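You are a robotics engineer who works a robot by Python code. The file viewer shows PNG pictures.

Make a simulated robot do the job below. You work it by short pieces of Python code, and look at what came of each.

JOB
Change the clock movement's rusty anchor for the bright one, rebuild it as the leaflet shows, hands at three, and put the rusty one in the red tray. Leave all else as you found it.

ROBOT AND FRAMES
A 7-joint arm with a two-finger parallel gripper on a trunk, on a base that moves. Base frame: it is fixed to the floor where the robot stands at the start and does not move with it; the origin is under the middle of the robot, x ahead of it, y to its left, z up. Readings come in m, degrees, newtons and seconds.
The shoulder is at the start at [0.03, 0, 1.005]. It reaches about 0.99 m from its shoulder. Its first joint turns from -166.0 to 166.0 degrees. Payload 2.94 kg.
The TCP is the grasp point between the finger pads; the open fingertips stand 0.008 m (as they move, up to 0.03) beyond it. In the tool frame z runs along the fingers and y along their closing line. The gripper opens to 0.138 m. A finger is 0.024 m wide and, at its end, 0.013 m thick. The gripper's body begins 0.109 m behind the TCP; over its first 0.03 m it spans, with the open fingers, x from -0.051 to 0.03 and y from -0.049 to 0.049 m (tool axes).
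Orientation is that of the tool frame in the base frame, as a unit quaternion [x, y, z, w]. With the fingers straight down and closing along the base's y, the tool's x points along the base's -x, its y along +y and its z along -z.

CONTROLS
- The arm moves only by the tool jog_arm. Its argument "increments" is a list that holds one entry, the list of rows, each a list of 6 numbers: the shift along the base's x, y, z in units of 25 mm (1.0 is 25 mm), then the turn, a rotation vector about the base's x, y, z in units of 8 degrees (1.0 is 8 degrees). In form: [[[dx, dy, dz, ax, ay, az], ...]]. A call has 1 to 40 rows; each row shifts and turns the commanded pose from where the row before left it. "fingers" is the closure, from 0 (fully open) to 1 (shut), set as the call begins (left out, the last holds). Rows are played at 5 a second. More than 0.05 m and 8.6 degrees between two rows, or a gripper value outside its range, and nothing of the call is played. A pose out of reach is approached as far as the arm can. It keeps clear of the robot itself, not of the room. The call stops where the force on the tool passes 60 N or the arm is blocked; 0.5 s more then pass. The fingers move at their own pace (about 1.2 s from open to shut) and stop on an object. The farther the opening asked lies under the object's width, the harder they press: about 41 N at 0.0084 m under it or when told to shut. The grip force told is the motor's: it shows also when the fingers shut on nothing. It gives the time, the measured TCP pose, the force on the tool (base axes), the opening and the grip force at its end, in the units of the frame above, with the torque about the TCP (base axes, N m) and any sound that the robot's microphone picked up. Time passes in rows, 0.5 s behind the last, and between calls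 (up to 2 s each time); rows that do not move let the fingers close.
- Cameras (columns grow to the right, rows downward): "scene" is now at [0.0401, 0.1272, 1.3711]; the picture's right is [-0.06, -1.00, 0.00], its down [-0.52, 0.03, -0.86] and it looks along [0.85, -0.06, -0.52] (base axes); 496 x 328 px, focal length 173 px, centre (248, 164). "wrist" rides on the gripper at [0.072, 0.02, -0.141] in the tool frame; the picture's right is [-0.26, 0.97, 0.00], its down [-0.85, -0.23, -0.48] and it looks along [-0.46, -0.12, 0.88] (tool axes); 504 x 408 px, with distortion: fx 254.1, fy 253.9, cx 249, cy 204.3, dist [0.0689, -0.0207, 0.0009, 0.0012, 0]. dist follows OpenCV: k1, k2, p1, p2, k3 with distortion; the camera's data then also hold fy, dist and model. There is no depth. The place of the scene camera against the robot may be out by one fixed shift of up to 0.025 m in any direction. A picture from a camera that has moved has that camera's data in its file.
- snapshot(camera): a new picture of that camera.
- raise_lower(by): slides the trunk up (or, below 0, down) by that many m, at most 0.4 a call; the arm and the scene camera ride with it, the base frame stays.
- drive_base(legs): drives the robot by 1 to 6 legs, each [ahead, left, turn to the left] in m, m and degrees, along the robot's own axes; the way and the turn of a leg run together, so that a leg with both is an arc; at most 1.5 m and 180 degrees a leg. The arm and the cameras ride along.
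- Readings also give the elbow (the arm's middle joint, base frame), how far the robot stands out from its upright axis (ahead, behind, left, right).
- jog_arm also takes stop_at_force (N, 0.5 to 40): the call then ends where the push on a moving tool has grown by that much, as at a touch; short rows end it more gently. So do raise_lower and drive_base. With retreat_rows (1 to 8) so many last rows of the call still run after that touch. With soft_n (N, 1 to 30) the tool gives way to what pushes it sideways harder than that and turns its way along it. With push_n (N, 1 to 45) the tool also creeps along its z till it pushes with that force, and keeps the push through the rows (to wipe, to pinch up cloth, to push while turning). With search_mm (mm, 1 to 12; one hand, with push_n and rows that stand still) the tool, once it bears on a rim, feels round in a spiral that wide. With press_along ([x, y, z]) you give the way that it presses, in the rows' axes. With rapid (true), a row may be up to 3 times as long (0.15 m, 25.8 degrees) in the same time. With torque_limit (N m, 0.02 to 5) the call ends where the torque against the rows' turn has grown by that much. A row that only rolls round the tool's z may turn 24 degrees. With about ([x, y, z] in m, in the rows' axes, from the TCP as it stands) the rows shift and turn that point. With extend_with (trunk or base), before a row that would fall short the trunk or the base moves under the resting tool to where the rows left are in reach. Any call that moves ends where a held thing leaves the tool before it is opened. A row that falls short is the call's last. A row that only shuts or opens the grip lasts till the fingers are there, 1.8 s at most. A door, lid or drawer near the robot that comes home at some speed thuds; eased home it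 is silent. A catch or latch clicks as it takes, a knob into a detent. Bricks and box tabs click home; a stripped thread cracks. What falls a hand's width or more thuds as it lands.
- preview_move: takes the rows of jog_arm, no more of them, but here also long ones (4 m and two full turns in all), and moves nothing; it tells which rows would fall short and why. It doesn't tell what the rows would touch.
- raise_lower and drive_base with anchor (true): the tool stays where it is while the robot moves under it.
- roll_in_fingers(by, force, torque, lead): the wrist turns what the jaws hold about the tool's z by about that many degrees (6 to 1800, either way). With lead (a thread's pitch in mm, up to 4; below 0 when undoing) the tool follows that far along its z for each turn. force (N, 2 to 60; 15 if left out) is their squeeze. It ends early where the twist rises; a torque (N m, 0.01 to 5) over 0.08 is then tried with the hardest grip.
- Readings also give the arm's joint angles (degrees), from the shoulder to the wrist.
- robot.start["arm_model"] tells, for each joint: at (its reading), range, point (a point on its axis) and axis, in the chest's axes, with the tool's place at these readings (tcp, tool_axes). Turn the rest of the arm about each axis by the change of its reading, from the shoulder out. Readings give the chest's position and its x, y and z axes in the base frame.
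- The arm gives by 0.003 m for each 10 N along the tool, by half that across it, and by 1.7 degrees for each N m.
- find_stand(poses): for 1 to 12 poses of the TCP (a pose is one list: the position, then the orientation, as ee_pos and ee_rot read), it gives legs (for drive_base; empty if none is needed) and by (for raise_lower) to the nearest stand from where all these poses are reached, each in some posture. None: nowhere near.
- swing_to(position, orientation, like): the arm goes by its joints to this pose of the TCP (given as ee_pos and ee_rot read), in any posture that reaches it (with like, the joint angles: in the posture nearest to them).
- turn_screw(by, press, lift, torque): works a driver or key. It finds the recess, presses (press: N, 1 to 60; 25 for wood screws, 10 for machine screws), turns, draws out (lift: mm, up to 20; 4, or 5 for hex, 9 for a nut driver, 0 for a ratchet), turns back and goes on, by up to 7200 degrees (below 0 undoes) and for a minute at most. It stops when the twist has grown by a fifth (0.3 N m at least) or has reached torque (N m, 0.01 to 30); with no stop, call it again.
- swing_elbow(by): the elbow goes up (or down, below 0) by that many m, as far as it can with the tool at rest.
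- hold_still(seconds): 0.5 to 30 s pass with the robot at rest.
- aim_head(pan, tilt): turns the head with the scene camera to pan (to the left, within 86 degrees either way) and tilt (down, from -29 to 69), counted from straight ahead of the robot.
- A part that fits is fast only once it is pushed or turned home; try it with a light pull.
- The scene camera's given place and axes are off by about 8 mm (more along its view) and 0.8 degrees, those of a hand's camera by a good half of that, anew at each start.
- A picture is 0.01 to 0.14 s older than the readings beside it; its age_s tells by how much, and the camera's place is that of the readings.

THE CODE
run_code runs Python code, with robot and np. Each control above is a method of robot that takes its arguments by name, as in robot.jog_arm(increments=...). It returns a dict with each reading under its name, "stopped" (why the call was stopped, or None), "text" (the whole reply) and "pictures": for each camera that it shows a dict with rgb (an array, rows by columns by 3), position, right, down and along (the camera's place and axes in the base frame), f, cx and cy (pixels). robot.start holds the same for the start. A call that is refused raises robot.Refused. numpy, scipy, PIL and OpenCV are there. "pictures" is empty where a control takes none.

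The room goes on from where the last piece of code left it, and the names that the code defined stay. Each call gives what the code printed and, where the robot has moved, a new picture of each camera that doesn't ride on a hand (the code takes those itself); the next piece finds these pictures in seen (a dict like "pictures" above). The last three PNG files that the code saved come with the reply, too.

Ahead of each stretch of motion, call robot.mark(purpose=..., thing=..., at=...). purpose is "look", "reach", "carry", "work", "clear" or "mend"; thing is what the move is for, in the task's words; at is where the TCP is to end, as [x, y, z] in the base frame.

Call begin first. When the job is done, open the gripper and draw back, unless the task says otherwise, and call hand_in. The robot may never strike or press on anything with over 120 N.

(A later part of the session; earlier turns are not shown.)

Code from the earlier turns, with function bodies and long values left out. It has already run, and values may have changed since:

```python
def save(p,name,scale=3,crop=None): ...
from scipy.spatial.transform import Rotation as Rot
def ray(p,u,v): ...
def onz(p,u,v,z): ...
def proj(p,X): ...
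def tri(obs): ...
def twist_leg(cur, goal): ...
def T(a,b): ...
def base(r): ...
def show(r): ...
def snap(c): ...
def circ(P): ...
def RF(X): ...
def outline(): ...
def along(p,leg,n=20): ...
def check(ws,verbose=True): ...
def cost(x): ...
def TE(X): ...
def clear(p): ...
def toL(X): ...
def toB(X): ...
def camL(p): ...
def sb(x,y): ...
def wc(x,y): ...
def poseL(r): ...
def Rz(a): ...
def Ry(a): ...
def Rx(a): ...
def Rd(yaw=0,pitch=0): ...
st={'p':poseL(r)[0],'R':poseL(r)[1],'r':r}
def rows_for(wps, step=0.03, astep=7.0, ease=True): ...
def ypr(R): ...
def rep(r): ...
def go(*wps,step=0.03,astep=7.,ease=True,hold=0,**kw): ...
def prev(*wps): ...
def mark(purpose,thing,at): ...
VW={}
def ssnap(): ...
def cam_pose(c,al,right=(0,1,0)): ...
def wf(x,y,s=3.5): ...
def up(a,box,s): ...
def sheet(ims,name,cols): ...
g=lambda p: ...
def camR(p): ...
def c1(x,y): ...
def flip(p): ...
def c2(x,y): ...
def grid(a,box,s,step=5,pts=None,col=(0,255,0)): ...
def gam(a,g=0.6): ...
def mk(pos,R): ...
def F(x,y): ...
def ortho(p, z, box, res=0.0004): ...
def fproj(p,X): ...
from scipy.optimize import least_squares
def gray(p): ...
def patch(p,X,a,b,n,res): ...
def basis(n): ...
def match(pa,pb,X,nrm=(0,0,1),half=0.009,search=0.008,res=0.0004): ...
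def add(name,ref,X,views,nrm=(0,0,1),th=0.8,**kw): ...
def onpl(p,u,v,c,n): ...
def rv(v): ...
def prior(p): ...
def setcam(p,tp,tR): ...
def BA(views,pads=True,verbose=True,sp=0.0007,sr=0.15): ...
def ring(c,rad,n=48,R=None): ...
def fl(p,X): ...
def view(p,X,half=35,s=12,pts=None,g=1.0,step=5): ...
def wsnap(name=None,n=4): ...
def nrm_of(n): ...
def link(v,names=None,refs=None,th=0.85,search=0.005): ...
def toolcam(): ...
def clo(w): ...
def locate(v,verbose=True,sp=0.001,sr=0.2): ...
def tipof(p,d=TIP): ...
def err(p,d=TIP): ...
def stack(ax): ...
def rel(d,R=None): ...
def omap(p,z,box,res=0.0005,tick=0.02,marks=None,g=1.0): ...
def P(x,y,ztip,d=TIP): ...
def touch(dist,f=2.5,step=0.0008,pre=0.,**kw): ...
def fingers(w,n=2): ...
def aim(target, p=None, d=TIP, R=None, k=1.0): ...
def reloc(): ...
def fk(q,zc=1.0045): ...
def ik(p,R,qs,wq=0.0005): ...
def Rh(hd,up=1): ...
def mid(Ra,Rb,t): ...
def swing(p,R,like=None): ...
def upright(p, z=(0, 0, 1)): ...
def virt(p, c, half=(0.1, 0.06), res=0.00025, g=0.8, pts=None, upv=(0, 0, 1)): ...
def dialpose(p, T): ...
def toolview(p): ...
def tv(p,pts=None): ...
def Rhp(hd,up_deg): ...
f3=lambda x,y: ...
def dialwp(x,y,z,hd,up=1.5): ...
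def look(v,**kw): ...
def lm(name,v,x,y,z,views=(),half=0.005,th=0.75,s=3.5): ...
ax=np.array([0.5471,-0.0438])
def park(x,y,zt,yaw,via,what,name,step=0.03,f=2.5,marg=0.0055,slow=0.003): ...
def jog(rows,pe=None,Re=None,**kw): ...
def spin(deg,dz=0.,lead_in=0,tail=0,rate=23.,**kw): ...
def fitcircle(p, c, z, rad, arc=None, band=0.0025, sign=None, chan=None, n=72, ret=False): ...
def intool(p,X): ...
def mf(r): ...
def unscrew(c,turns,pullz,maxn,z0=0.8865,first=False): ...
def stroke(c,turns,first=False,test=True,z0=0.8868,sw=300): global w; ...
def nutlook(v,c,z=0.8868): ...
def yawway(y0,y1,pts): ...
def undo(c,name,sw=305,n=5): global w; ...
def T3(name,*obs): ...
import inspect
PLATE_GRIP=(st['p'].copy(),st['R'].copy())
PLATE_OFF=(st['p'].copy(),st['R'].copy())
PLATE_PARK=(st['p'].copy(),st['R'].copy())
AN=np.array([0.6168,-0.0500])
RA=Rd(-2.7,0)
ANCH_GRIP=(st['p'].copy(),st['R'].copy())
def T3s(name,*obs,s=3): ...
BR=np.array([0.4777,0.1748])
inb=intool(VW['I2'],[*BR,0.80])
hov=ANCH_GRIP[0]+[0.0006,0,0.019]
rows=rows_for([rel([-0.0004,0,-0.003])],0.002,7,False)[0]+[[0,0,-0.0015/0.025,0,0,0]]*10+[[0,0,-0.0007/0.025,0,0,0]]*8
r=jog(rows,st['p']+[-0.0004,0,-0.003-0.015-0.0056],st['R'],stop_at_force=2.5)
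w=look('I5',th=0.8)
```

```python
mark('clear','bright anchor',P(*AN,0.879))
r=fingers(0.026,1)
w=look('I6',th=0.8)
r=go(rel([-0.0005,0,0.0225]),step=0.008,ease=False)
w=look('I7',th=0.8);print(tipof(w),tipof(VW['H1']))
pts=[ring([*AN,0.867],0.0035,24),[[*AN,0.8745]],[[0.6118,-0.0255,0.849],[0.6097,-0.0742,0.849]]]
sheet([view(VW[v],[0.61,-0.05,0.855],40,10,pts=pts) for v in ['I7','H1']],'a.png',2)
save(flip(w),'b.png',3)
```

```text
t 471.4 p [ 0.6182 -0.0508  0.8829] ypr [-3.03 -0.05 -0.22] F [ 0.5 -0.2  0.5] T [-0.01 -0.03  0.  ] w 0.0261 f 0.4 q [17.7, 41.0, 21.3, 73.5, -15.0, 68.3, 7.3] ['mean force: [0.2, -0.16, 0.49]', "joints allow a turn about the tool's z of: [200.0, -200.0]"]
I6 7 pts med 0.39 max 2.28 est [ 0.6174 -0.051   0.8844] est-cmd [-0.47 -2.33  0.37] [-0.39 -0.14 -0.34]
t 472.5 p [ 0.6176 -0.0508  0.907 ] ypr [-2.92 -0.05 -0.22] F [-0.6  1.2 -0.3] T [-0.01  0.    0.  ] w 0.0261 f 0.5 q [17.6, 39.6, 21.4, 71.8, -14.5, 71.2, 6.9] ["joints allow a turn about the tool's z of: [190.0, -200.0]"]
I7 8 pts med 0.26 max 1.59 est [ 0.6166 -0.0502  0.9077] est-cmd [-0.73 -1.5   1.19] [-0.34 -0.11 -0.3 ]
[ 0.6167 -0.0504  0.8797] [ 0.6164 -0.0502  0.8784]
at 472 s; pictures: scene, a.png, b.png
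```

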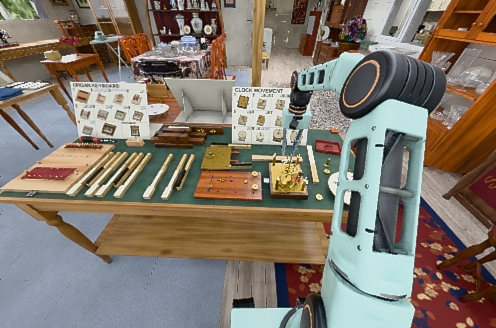

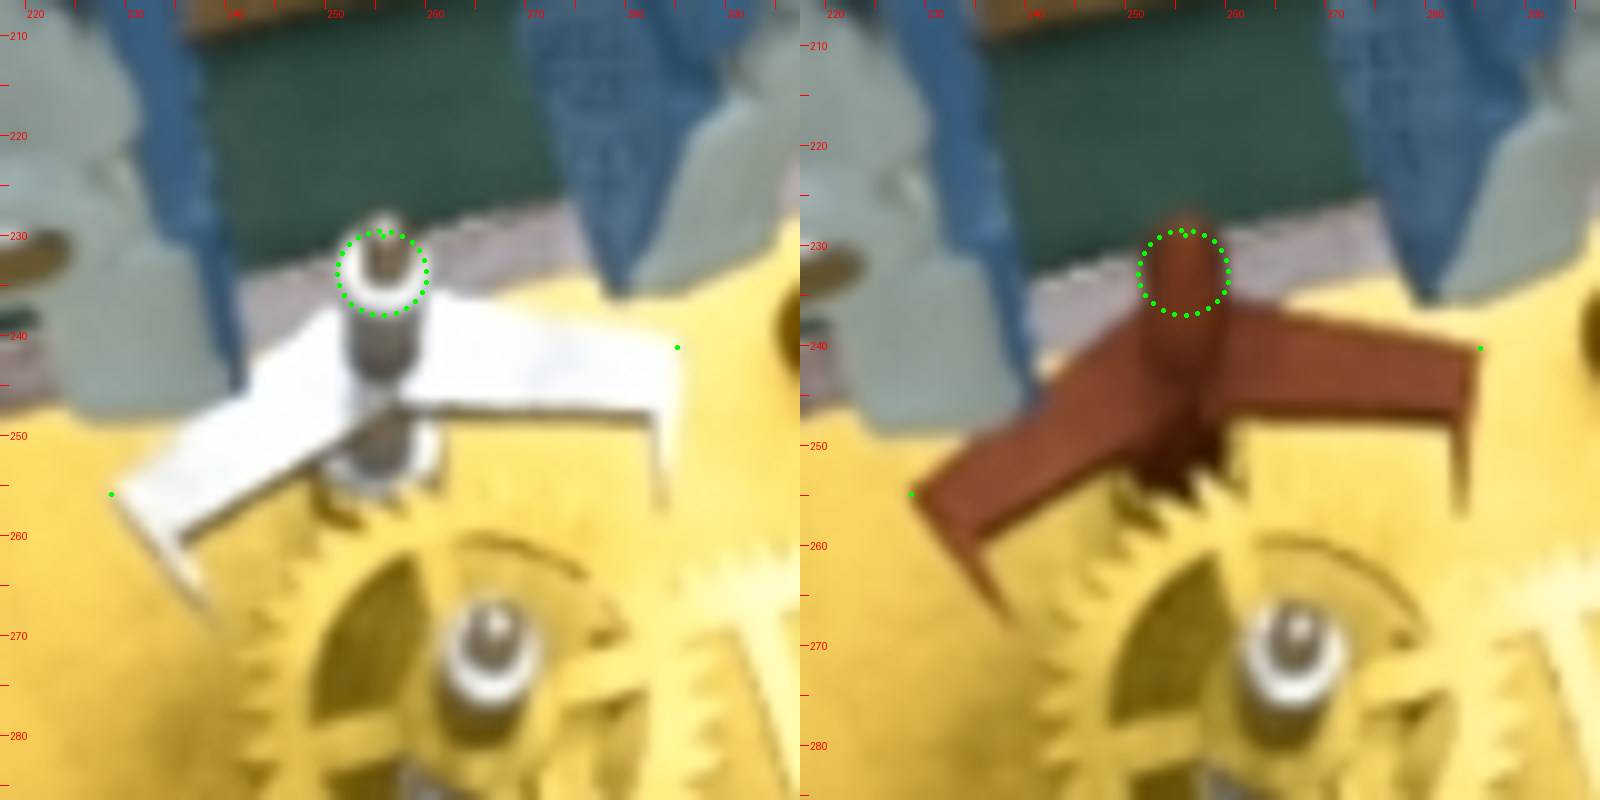

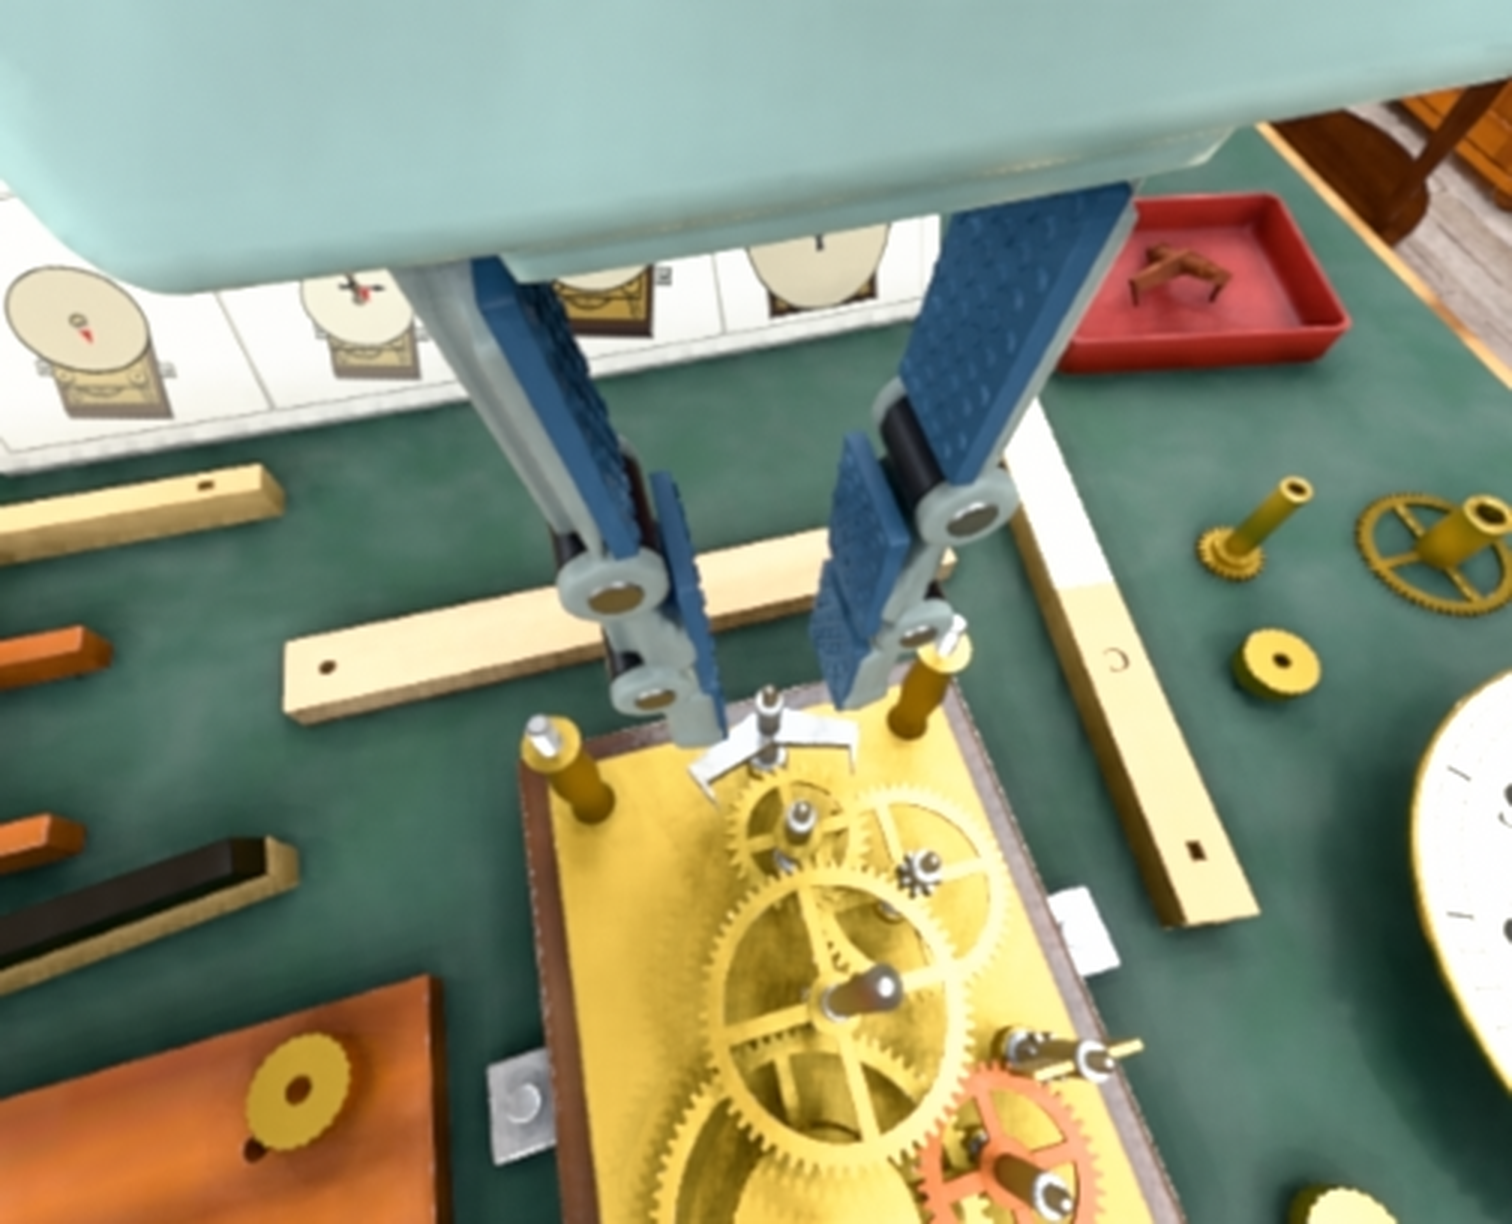

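```python
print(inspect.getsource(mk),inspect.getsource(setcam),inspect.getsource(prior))
def camview(p,tp,tR):
    q=dict(p);setcam(q,tp,tR);return q
G3=VW['G3'];g6=camview(VW['G6'],G3['ep'],G3['eR'])
hp=[(508,461,.0036),(888,390,.0036),(1198,908,.0036),(552,1098,.0036),(772,632,.0034),(718,430,.0024),(744,505,.0024),(865,537,.0024),(1027,671,.0024),(980,769,.0024),(755,827,.0024),(808,430,.003),(1009,579,.003),(535,826,.003)]
HOL=[]
for x,y,rad in hp:
    c=onz(g6,*wf(x,y,3),0.8735);cc,rr,e=fitcircle(g6,c,0.8735,rad,band=0.0012,sign=1,chan=[1,0.5,-0.7]);HOL.append([*cc,rr]);print(cc,round(rr*2000,2),round(e,2))
HOL=np.array(HOL)
def platefit(p,tp,tR,verbose=True,use=None):
    # tool pose in the plate's own frame (= the world, with the plate seated)
    for it in range(3):
        q=camview(p,tp,tR);X=[];U=[]
        for k,h in enumerate(HOL):
            if use is not None and k not in use: continue
            uv=fproj(q,[*h[:2],0.8735])[0]
            if not(8<uv[0]<496 and 8<uv[1]<400): continue
            try: cc,rr,e=fitcircle(q,h[:2],0.8735,h[2],band=0.0022 if it==0 else 0.001,sign=1,chan=[1,0.5,-0.7],n=36)
            except Exception: continue
            if abs(rr-h[2])<0.0005: X.append([*h[:2],0.8735]);U.append(fproj(q,[*cc,0.8735])[0])
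        X=np.array(X);U=np.array(U)
        f=lambda d:(fproj(camview(p,tp+d[:3]*1e-3,rv(np.radians(d[3:]))@tR),X)-U).ravel()
        o=least_squares(f,np.zeros(6),loss='cauchy',f_scale=0.15);tp=tp+o.x[:3]*1e-3;tR=rv(np.radians(o.x[3:]))@tR
    if verbose: print(len(X),'med',np.round(np.median(np.abs(o.fun)),3),'tool in plate - grip (mm,deg)',np.round((tp-G3['ep'])*1e3,2),np.round(Rot.from_matrix(tR@G3['eR'].T).as_rotvec(degrees=True),2))
    return tp,tR
for v in ['G4','G5','G6','G7','G8','G8b','G9']:
    print(v,end=' ');PF=platefit(VW[v],G3['ep'],G3['eR'])
```

```text
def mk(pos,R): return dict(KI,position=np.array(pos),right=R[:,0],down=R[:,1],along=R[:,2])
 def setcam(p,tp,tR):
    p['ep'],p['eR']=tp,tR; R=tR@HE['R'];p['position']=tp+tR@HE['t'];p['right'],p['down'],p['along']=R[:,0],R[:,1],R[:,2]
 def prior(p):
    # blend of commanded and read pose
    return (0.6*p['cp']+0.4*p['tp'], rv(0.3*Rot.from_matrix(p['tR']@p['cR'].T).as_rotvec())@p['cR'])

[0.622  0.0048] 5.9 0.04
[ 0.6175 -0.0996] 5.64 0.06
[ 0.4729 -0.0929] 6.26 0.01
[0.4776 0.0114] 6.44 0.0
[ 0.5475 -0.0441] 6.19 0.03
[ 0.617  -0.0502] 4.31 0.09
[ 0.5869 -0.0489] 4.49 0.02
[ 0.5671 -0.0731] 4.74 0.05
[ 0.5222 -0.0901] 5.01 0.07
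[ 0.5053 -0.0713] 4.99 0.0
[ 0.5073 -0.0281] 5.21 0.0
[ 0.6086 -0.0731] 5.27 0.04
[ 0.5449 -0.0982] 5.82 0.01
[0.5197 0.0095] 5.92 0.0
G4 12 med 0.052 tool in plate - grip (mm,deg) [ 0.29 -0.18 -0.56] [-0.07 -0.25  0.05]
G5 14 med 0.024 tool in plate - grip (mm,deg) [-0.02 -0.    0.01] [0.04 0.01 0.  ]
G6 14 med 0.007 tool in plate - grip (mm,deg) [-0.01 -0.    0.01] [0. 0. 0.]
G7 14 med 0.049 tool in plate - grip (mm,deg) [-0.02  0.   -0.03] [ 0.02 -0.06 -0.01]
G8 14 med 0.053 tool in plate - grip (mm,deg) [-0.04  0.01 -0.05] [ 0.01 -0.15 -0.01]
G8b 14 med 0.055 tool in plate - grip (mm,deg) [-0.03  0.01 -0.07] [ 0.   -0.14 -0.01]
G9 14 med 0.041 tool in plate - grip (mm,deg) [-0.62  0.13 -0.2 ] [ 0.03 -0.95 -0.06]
at 472 s; pictures: none, as the robot has not moved
```

```python
mark('reach','front plate',PLATE_PARK[0])
r=go(rel([0,0.003,0.03]),step=0.02,ease=False)
R3=Rd(0.2,9.1);pp=PLATE_PARK[0]
r=go(([0.62,-0.01,0.965],Rd(-2,2)),([0.635,0.11,0.945],Rd(-1,6)),([0.675,0.24,0.885],R3),(pp+[-0.002,0,0.045],R3),(pp+[0.0005,0,0.019],R3),step=0.032,hold=1,fingers=0.0)
w=look('J0',th=0.8)
def toplate(w,ref):
    # guess of the tool in the plate frame, from a reference view whose plate-frame pose is known
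    v,(tp,tR)=ref;Rr=tR@v['eR'].T
    return tp+Rr@(w['ep']-v['ep']),Rr@w['eR']
G9ref=(VW['G9'],platefit(VW['G9'],G3['ep'],G3['eR']))
PF=platefit(w,*toplate(w,G9ref));save(flip(w),'a.png',3)
```

```text
t 473.3 p [ 0.6174 -0.0479  0.9375] ypr [-2.92  0.06 -0.25] F [-0.3  0.1 -0.8] T [-0.01 -0.03  0.01] w 0.0261 f 0.0 q [17.2, 38.4, 21.6, 68.8, -13.8, 75.2, 6.6] ["joints allow a turn about the tool's z of: [180.0, -200.0]"]
t 476.7 p [0.695  0.2772 0.8192] ypr [ 0.01  8.84 -0.14] F [-1.2  0.2  0.7] T [-0.03 -0.01  0.01] w 0.1375 f 0.0 q [-17.7, 63.3, 17.7, 41.7, -21.0, 69.1, 31.0] ["joints allow a turn about the tool's z of: [150.0, -210.0]"]
J0 2 pts med 0.14 max 0.20 est [0.6958 0.2749 0.8199] est-cmd [-0.16 -3.12  0.33] [-0.14  0.05 -0.24]
14 med 0.041 tool in plate - grip (mm,deg) [-0.62  0.13 -0.2 ] [ 0.03 -0.95 -0.06]
14 med 0.068 tool in plate - grip (mm,deg) [ 0.34 -0.55 18.55] [ 0.08 -0.07 -0.06]
at 477 s; pictures: scene, a.png
```

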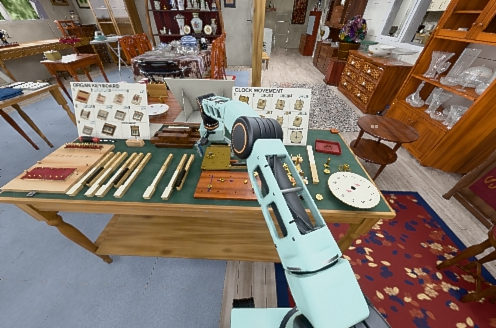

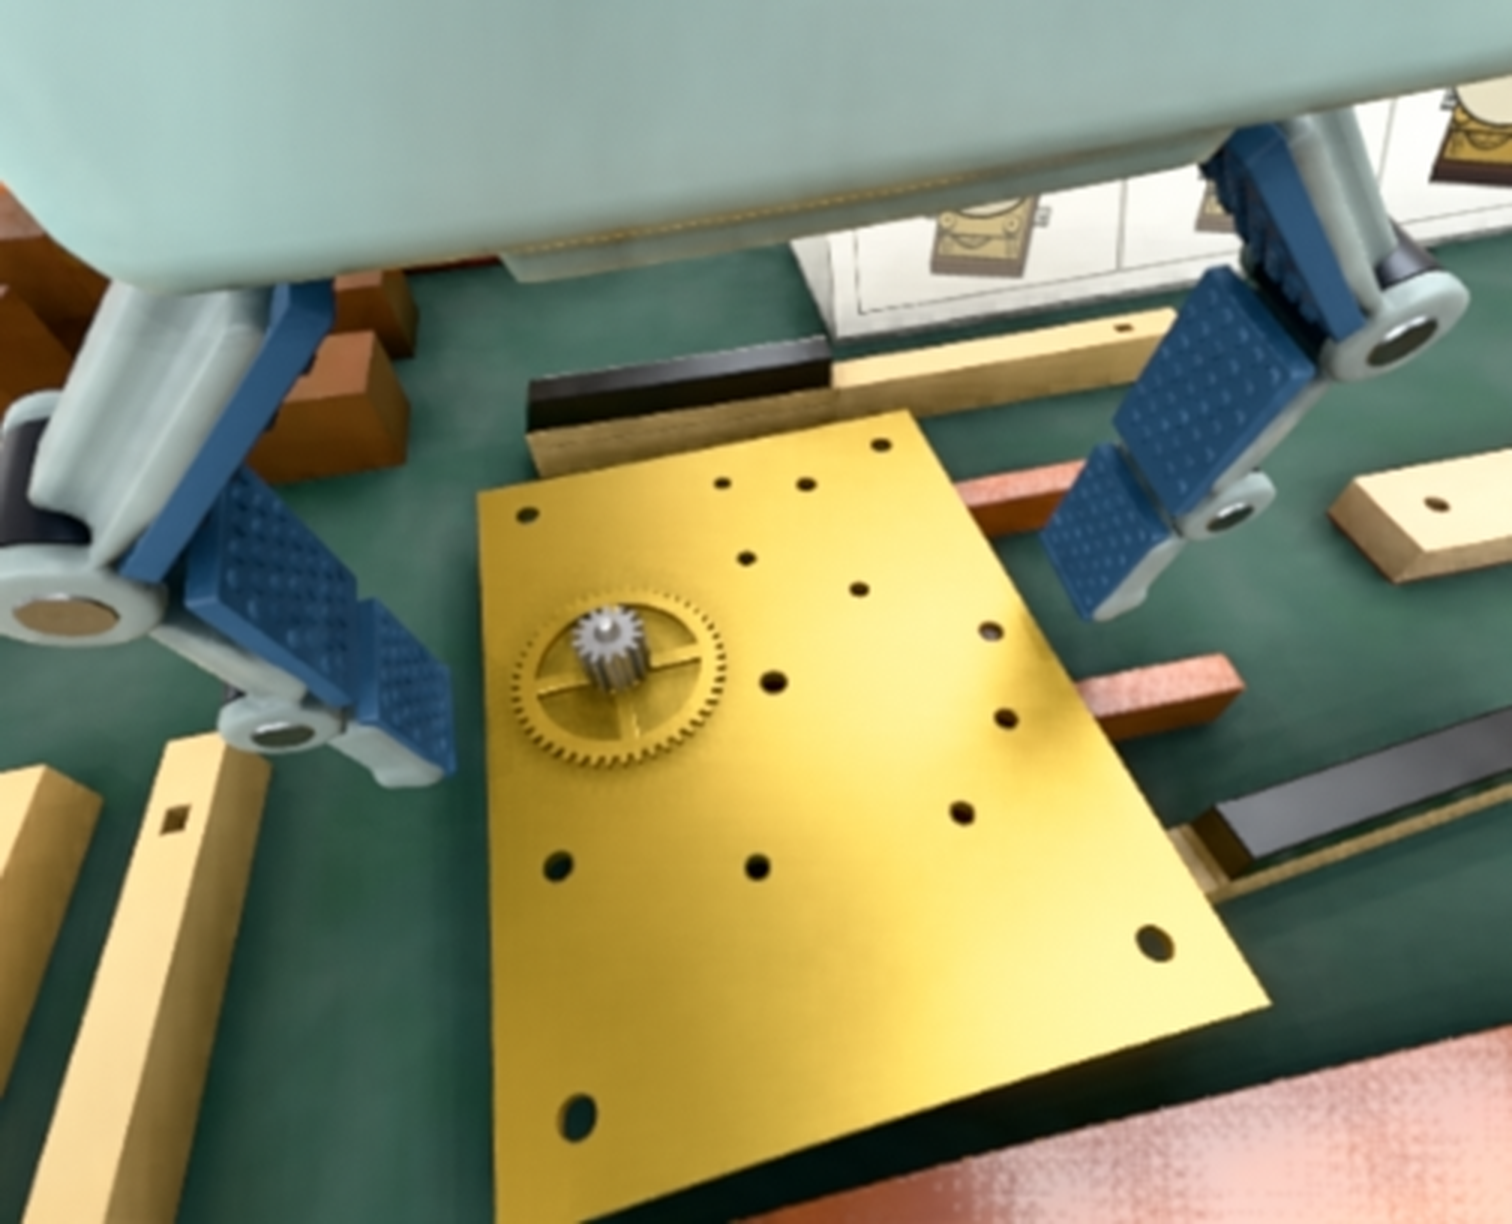

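```python
Rwp=w['eR']@PF[1].T;d=Rwp@(G3['ep']-[0,0,0.0002]-PF[0]);print(d)
r=go(rel(d),step=0.005,hold=1,stop_at_force=4)
w=look('J1',th=0.8);PF=platefit(w,G3['ep'],G3['eR'])
assert not r['stopped'] and np.linalg.norm(PF[0]-G3['ep'])<0.0016
r=fingers(0.118,3)
w=look('J2',th=0.8);PF=platefit(w,G3['ep'],G3['eR'])
mark('carry','front plate',PLATE_GRIP[0])
r=go(rel([0,0,0.004]),rel([-0.001,0,0.018]),step=0.004,hold=2);print(mf(r))
w=look('J3',th=0.8);PF=platefit(w,G3['ep'],G3['eR']);save(flip(w),'a.png',3)
```

```text
[-0.0006  0.0006 -0.0187]
t 478.2 p [0.6942 0.2757 0.8003] ypr [ 0.01  8.95 -0.17] F [ 0.5  0.4 -0.8] T [ 0.01  0.02 -0.05] w 0.1375 f 0.1 q [-16.9, 64.2, 19.6, 43.4, -23.3, 67.0, 32.3] ["joints allow a turn about the tool's z of: [150.0, -210.0]"]
J1 1 pts med 0.04 max 0.04 est [0.6943 0.2759 0.8017] est-cmd [-1.05 -2.68  0.89] [-0.17 -0.04 -0.24]
14 med 0.058 tool in plate - grip (mm,deg) [-0.13 -0.02 -0.12] [ 0.12 -0.12 -0.04]
t 479.4 p [0.6941 0.2756 0.8005] ypr [ 0.01  8.95 -0.17] F [ 0.2 -0.5 -0.3] T [-0.02 -0.33 -0.05] w 0.1296 f 41.3 q [-16.9, 64.2, 19.5, 43.4, -23.3, 67.0, 32.3] ['mean force: [0.04, 0.46, 0.18]', "joints allow a turn about the tool's z of: [150.0, -210.0]"]
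J2 1 pts med 0.04 max 0.04 est [0.6944 0.2757 0.8021] est-cmd [-0.99 -2.82  1.21] [-0.19 -0.05 -0.24]
14 med 0.048 tool in plate - grip (mm,deg) [-0.22  0.02  0.15] [ 0.02 -0.21 -0.09]
t 481.5 p [0.6943 0.2772 0.8184] ypr [ 0.01  8.84 -0.14] F [ 0.  -0.6 -6.9] T [-0.02 -0.01 -0.05] w 0.1296 f 40.7 q [-17.0, 63.2, 19.6, 42.4, -22.9, 68.9, 31.9] ['mean force: [0.18, -0.15, -7.05]', "joints allow a turn about the tool's z of: [150.0, -210.0]"]
[-0.0855  0.2182 -7.05  ]
J3 2 pts med 0.16 max 0.22 est [0.6949 0.2755 0.8187] est-cmd [ 0.56 -3.05 -0.17] [-0.08  0.08 -0.19]
14 med 0.038 tool in plate - grip (mm,deg) [-0.24  0.04  0.23] [ 0.02 -0.19 -0.08]
at 481 s; pictures: scene, a.png
```

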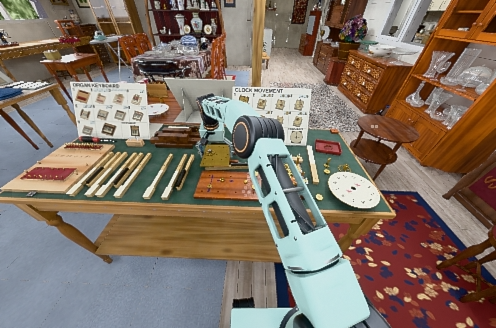

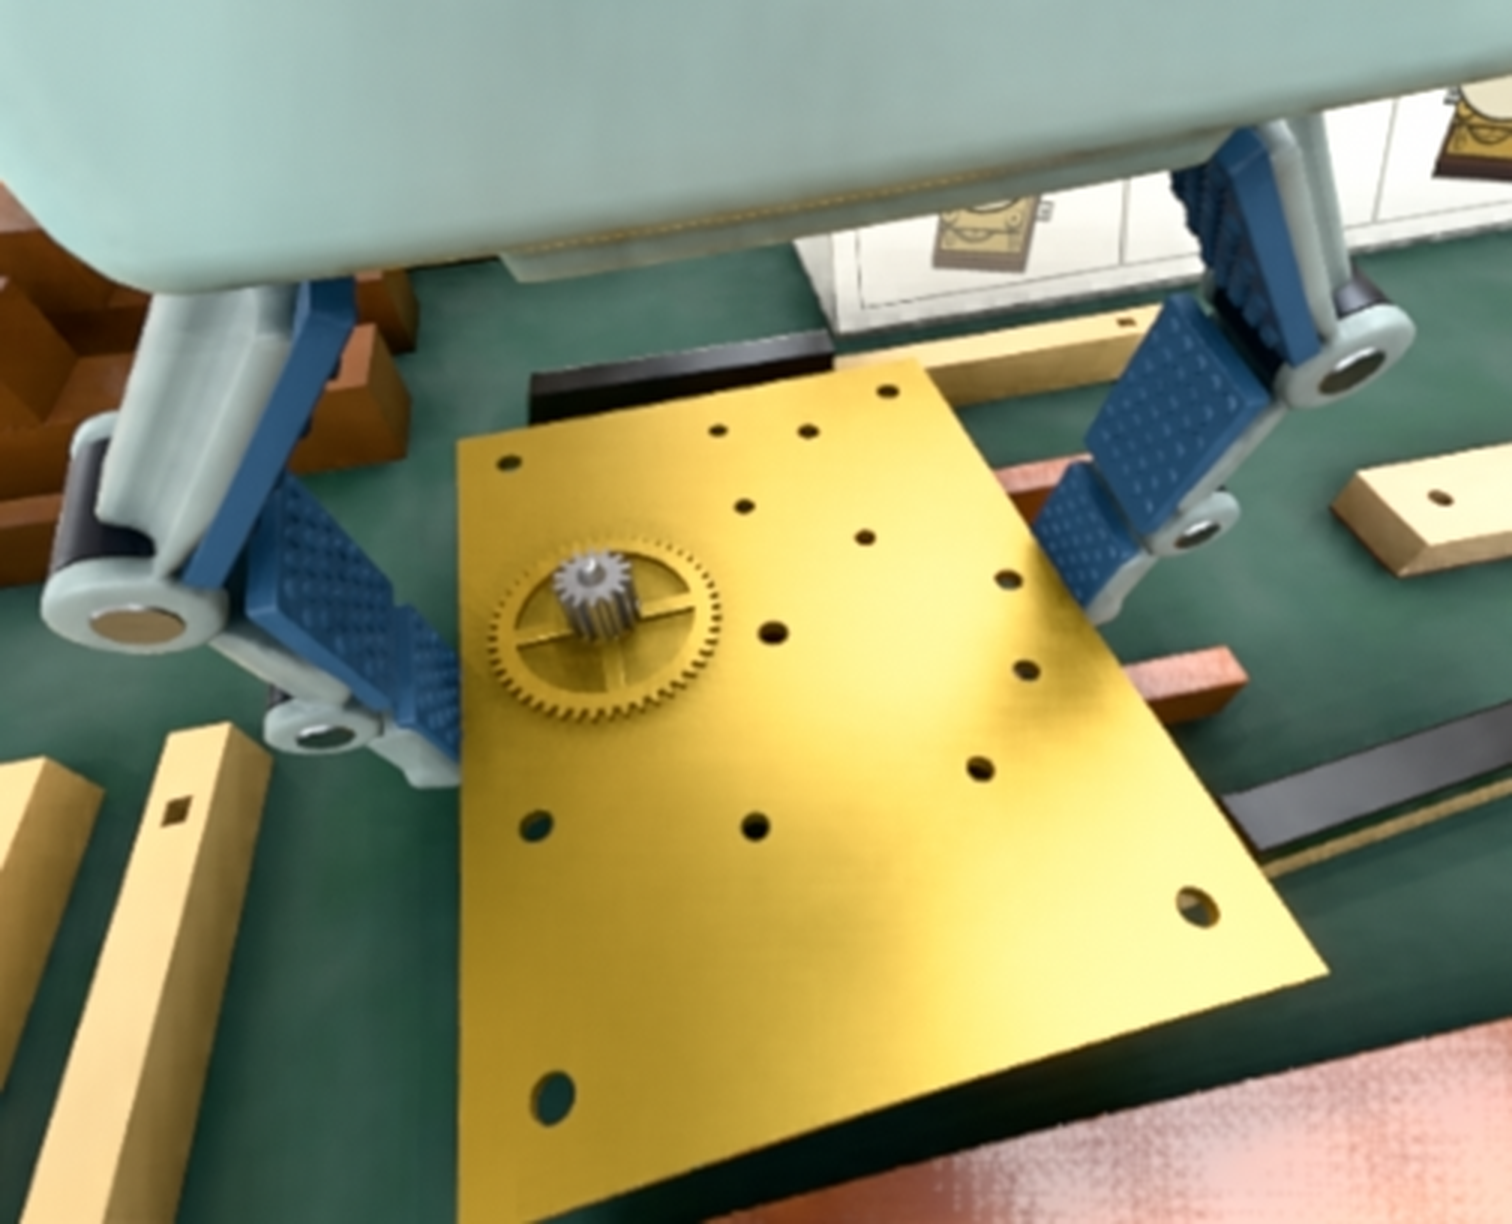

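```python
for v in ['H0','H1','H2','H5','I4','I7']:
    print(v,VW[v]['position'],fitcircle(VW[v],ax,0.932,0.003,band=0.0012,sign=1,chan=[1,1,-1.5]))
R1=rv(np.radians([0,-0.17,-0.05]))@PLATE_OFF[1];h=PLATE_OFF[0]+[0.0001,-0.0002,0]
r=go(([0.69,0.272,0.845],R3),([0.675,0.255,0.875],R3),([0.625,0.18,0.93],mid(R3,R1,0.4)),([0.57,0.06,0.967],R1),([0.552,-0.012,0.97],R1),(h+[0.0005,0.003,0.017],R1),(h+[0,0,0.008],R1),(h,R1),step=0.021,hold=2)
print(mf(r))
w=look('J4',th=0.8);PF=platefit(w,G3['ep'],G3['eR'])
def plerr(w,PF):
    Rw=w['eR']@PF[1].T;c=np.array([*HOL[4,:2],0.8735]);cw=w['ep']+Rw@(c-PF[0])
    e=cw-c;a=Rot.from_matrix(Rw).as_rotvec(degrees=True);print('plate off seat (mm)',np.round(e*1e3,2),'turn',np.round(a,2));return e,a
e,a=plerr(w,PF)
sheet([view(VW[v],[*ax,0.932],22,14,pts=[ring([*ax,0.932],0.003,24)]) for v in ['H1','I7','H2','I4']],'b.png',2)
save(flip(w),'a.png',3)
```

```text
H0 [ 0.5354 -0.0241  1.1062] (array([ 0.5469, -0.0435]), np.float64(0.0028914525170790433), 0.07617559038457176)
H1 [ 0.5474 -0.0244  1.0515] (array([ 0.5471, -0.0433]), np.float64(0.0029914129773528915), 0.0910769743570802)
H2 [ 0.5478 -0.024   1.0276] (array([ 0.547 , -0.0433]), np.float64(0.0029692010596623075), 0.08024141398255223)
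H5 [ 0.5478 -0.0245  1.0478] (array([ 0.547 , -0.0432]), np.float64(0.002940048525150181), 0.08808256069994774)
I4 [ 0.5487 -0.0243  1.0483] (array([ 0.5471, -0.0435]), np.float64(0.00293701807424947), 0.08302766784310736)
I7 [ 0.5473 -0.0245  1.0527] (array([ 0.5471, -0.0433]), np.float64(0.002952442979915968), 0.09068111901223837)
t 486.5 p [ 0.5488 -0.0457  0.9477] ypr [-2.68  9.83 -0.28] F [-0.6  0.6 -7.6] T [0.   0.   0.01] w 0.1296 f 40.4 q [21.7, 18.8, 20.4, 97.8, -8.3, 55.0, 4.1] ['mean force: [0.05, 0.13, -8.0]', "joints allow a turn about the tool's z of: [180.0, -210.0]"]
[-0.1064 -0.0898 -8.    ]
J4 12 pts med 0.22 max 0.58 est [ 0.5471 -0.0458  0.9479] est-cmd [-0.28 -3.28  0.65] [-0.32  0.3  -0.2 ]
14 med 0.042 tool in plate - grip (mm,deg) [-0.16  0.03  0.26] [ 0.   -0.13 -0.08]
plate off seat (mm) [ 0.2  -2.02 73.03] turn [-0.06  0.08 -0.26]
at 487 s; pictures: scene, b.png, a.png
```

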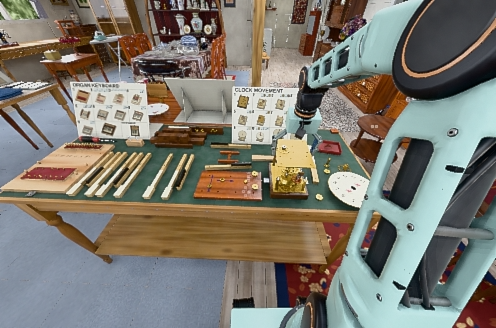

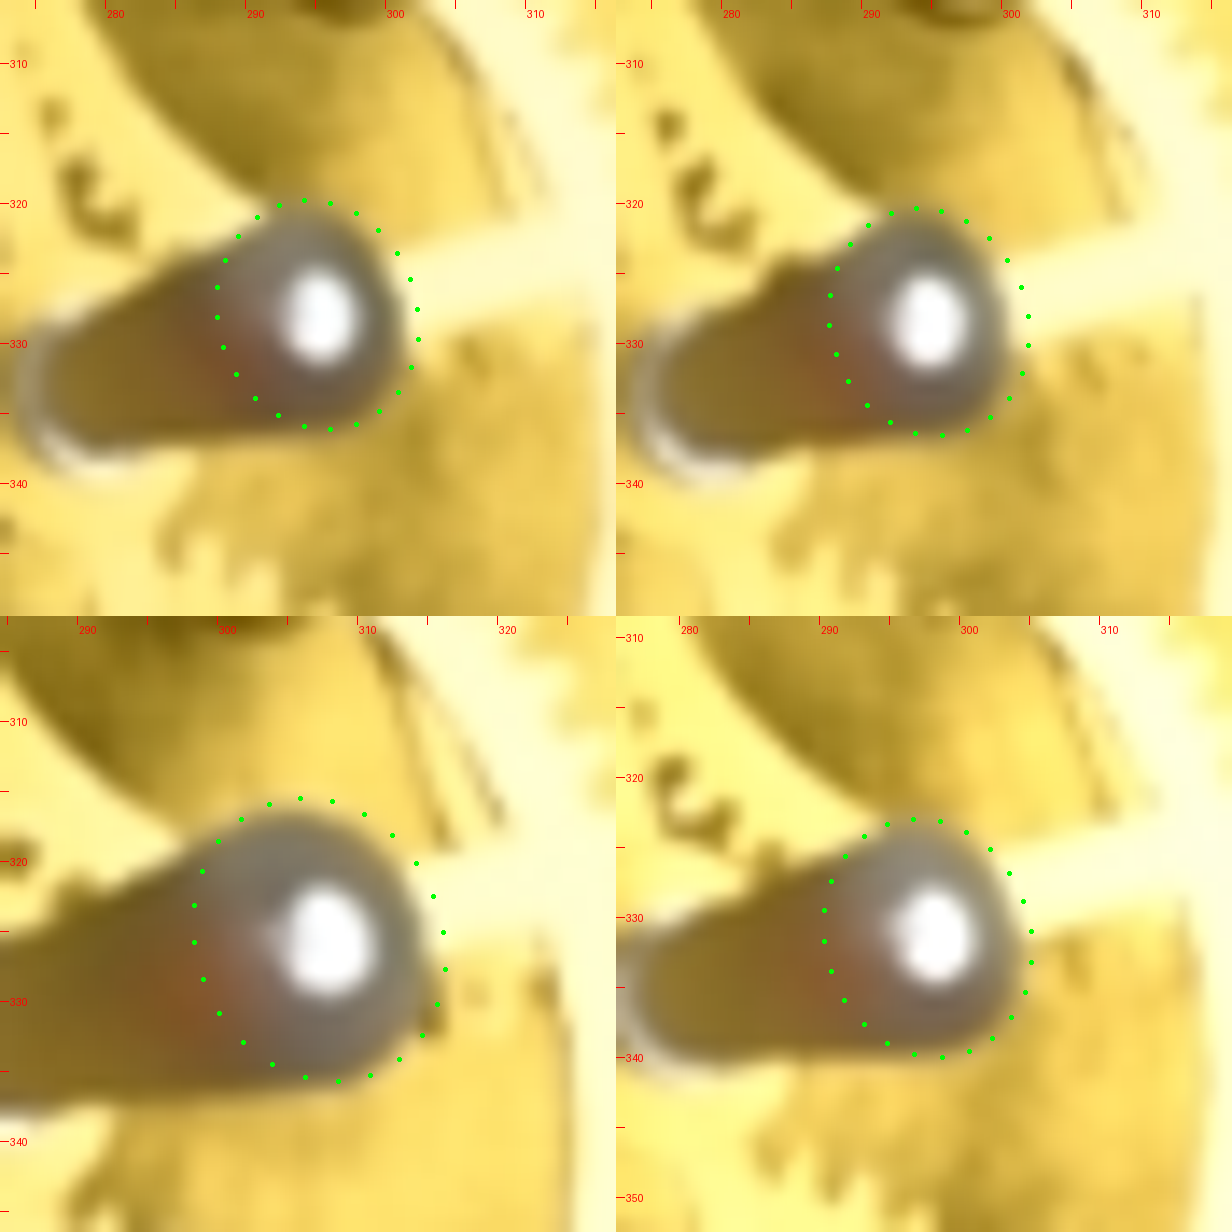

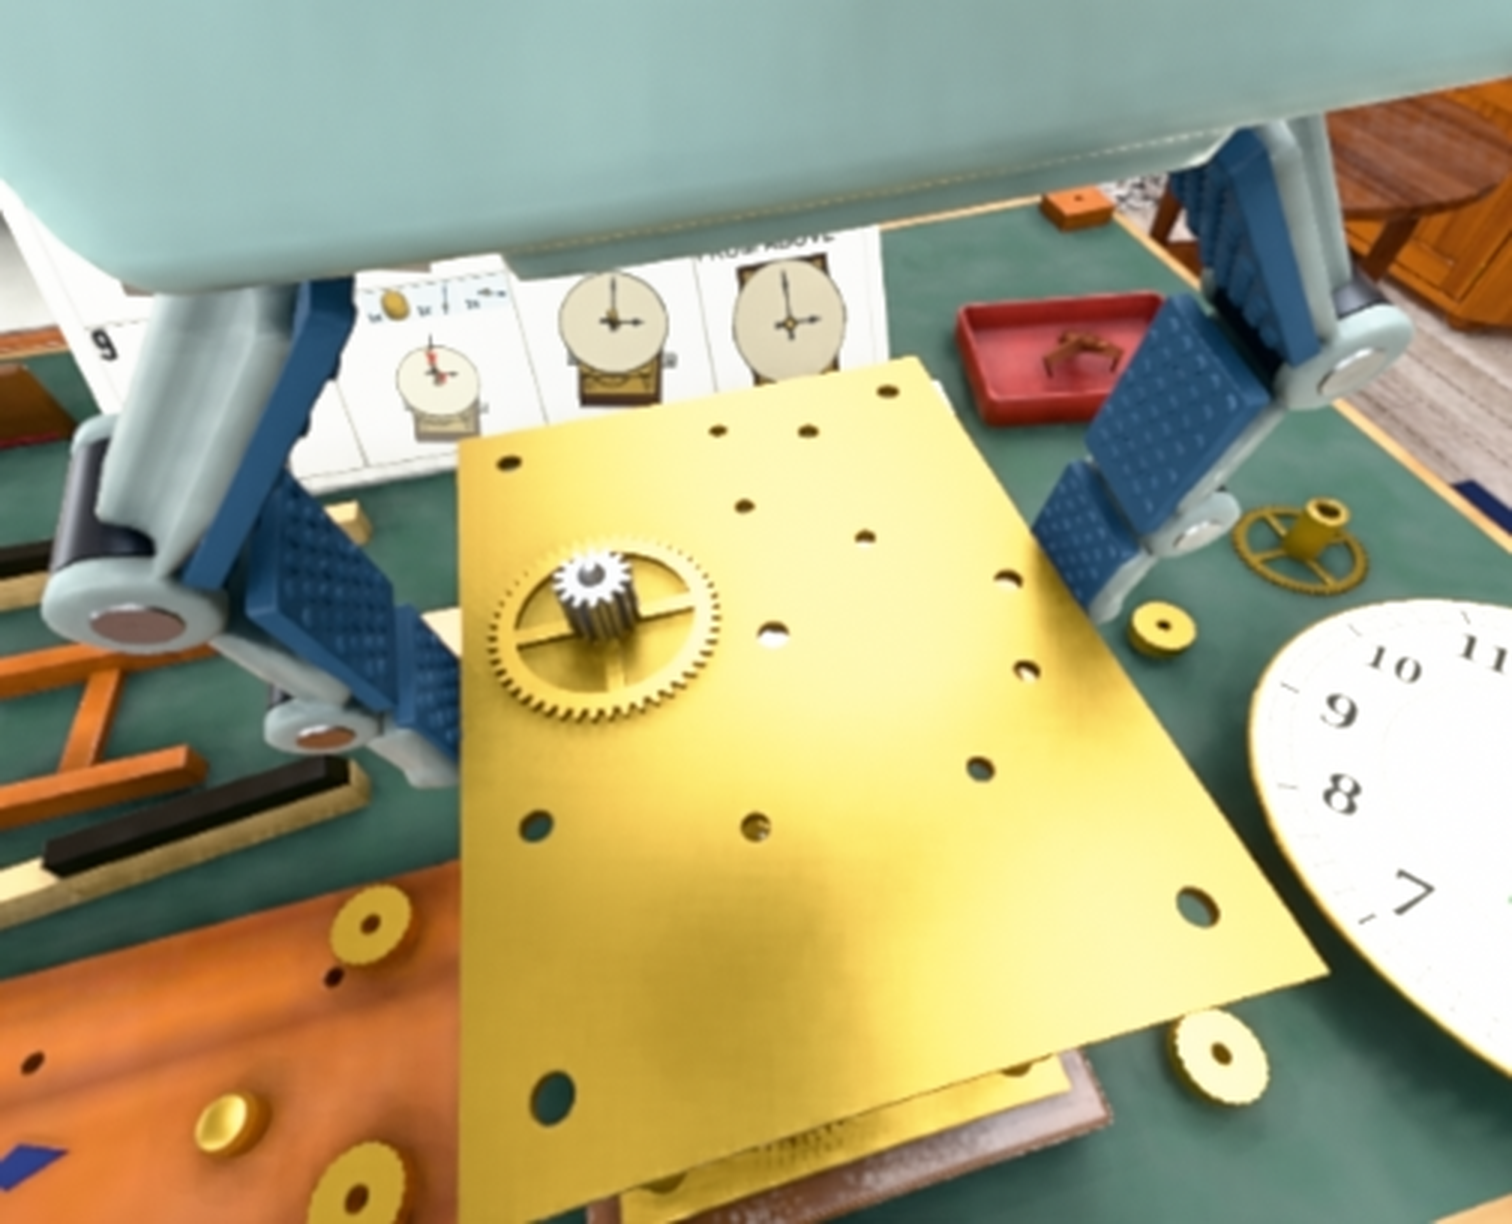

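```python
r=go(rel([-0.0004,0.0021,-0.004],Rz(0.25)@st['R']),step=0.002,ease=False,hold=1)
w=look('J5',th=0.8);PF=platefit(w,G3['ep'],G3['eR']);e,a=plerr(w,PF)
```

```text
t 487.4 p [ 0.5479 -0.0443  0.9433] ypr [-2.53  9.92 -0.43] F [ 0.2  0.4 -7.1] T [-0.02 -0.01 -0.01] w 0.1296 f 40.8 q [21.3, 19.0, 20.4, 98.2, -8.5, 54.4, 4.6] ["joints allow a turn about the tool's z of: [180.0, -210.0]"]
J5 12 pts med 0.28 max 0.51 est [ 0.5472 -0.0433  0.9437] est-cmd [ 0.27 -2.86  0.49] [-0.32  0.3  -0.42]
14 med 0.028 tool in plate - grip (mm,deg) [-0.18  0.02  0.27] [ 0.04 -0.14 -0.08]
plate off seat (mm) [ 0.37  0.51 68.86] turn [-0.11  0.09 -0.23]
at 487 s; pictures: scene
```

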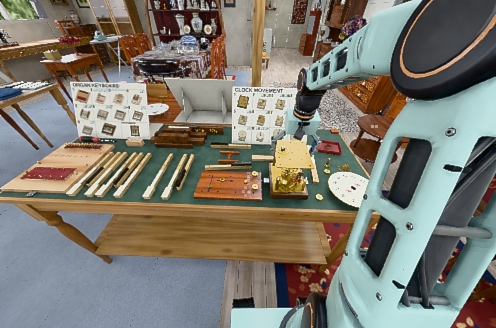

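```python
r=go(rel([-0.0006,0,-0.002],Rz(0.2)@st['R']),rel([-0.0006,0,-0.014],Rz(0.2)@st['R']),step=0.002,ease=False,stop_at_force=3)
assert not r['stopped']
r=go(rel([0,-0.0002,-0.035]),step=0.005,hold=2,stop_at_force=3);print(mf(r))
w=look('J6',th=0.8);PF=platefit(w,G3['ep'],G3['eR']);e,a=plerr(w,PF)
print(onz(w,*wf(768,505,3),0.9355))
save(flip(w),'a.png',3)
```

```text
t 489.5 p [ 0.5449 -0.0436  0.9297] ypr [-2.07 10.3  -0.33] F [ 0.4 -0.1 -7. ] T [-0.02  0.01 -0.02] w 0.1296 f 40.8 q [21.4, 19.3, 20.3, 100.2, -8.7, 51.5, 4.3] ["joints allow a turn about the tool's z of: [180.0, -220.0]"]
t 492.1 p [ 0.5466 -0.0435  0.8948] ypr [-2.07 10.3  -0.33] F [ 0.1  0.2 -8.3] T [-0.05  0.01 -0.05] w 0.1296 f 41.1 q [20.6, 21.8, 19.4, 103.0, -10.0, 46.5, 5.4] ['mean force: [-0.38, -0.25, -7.75]', "joints allow a turn about the tool's z of: [220.0, -220.0]"]
[ 0.4534  0.036  -7.75  ]
J6 5 pts med 0.13 max 0.47 est [ 0.546  -0.043   0.8951] est-cmd [-0.29 -2.41  0.86] [-0.31 -0.08 -0.02]
14 med 0.027 tool in plate - grip (mm,deg) [-0.19  0.01  0.24] [ 0.07 -0.14 -0.09]
plate off seat (mm) [-0.77  0.77 20.26] turn [-0.11 -0.29  0.38]
[ 0.5428 -0.0423  0.9355]
at 492 s; pictures: scene, a.png
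```

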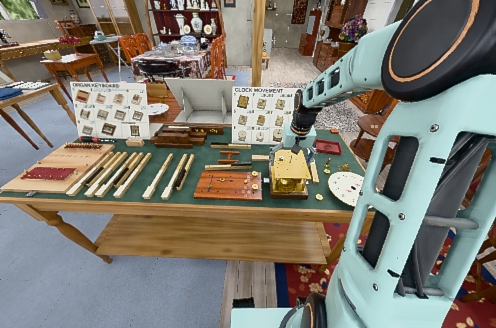

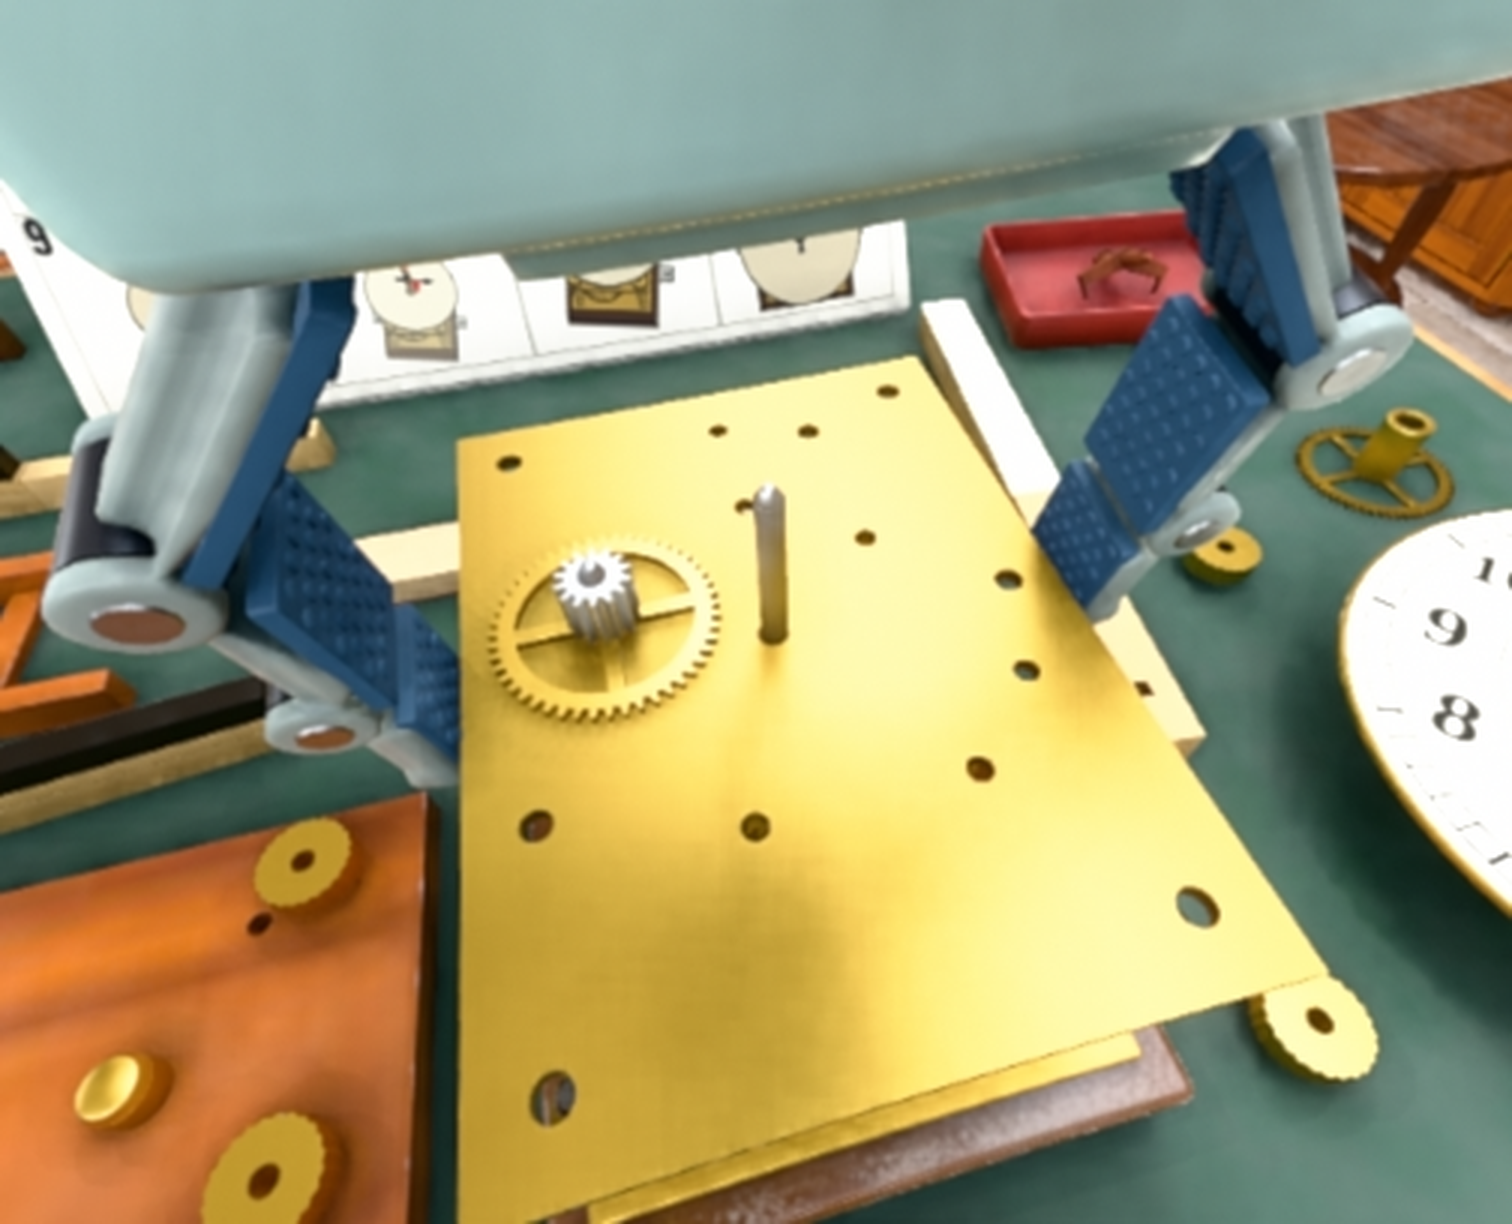

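```python
r=go(rel([0.0005,-0.0006,-0.003],rv(np.radians([0.05,0.15,-0.4]))@st['R']),step=0.0015,ease=False,hold=1,stop_at_force=3)
w=look('J7',th=0.8);PF=platefit(w,G3['ep'],G3['eR']);e,a=plerr(w,PF)
for v in ['G4','G5','G6']: plerr(VW[v],(G3['ep'],G3['eR']))
```

```text
t 493.1 p [ 0.5465 -0.0444  0.8906] ypr [-2.68  9.58 -0.34] F [-0.6 -0.6 -7.8] T [-0.   -0.01 -0.02] w 0.1296 f 41.1 q [20.3, 22.5, 19.1, 102.3, -10.3, 47.1, 6.0] ["joints allow a turn about the tool's z of: [220.0, -220.0]"]
J7 4 pts med 0.11 max 0.18 est [ 0.5462 -0.0445  0.8925] est-cmd [-0.61 -3.3   1.25] [-0.4   0.05 -0.16]
14 med 0.038 tool in plate - grip (mm,deg) [-0.19 -0.01  0.23] [ 0.07 -0.16 -0.08]
plate off seat (mm) [-0.59 -0.71 17.67] turn [-0.15  0.   -0.16]
plate off seat (mm) [ 0.55 -0.78  4.67] turn [ 0.08 -0.08  0.09]
plate off seat (mm) [ 0.47  0.02 22.72] turn [0.02 0.05 0.05]
plate off seat (mm) [-0.17  0.4  71.94] turn [ 0.02 -0.03 -0.  ]
at 493 s; pictures: scene
```

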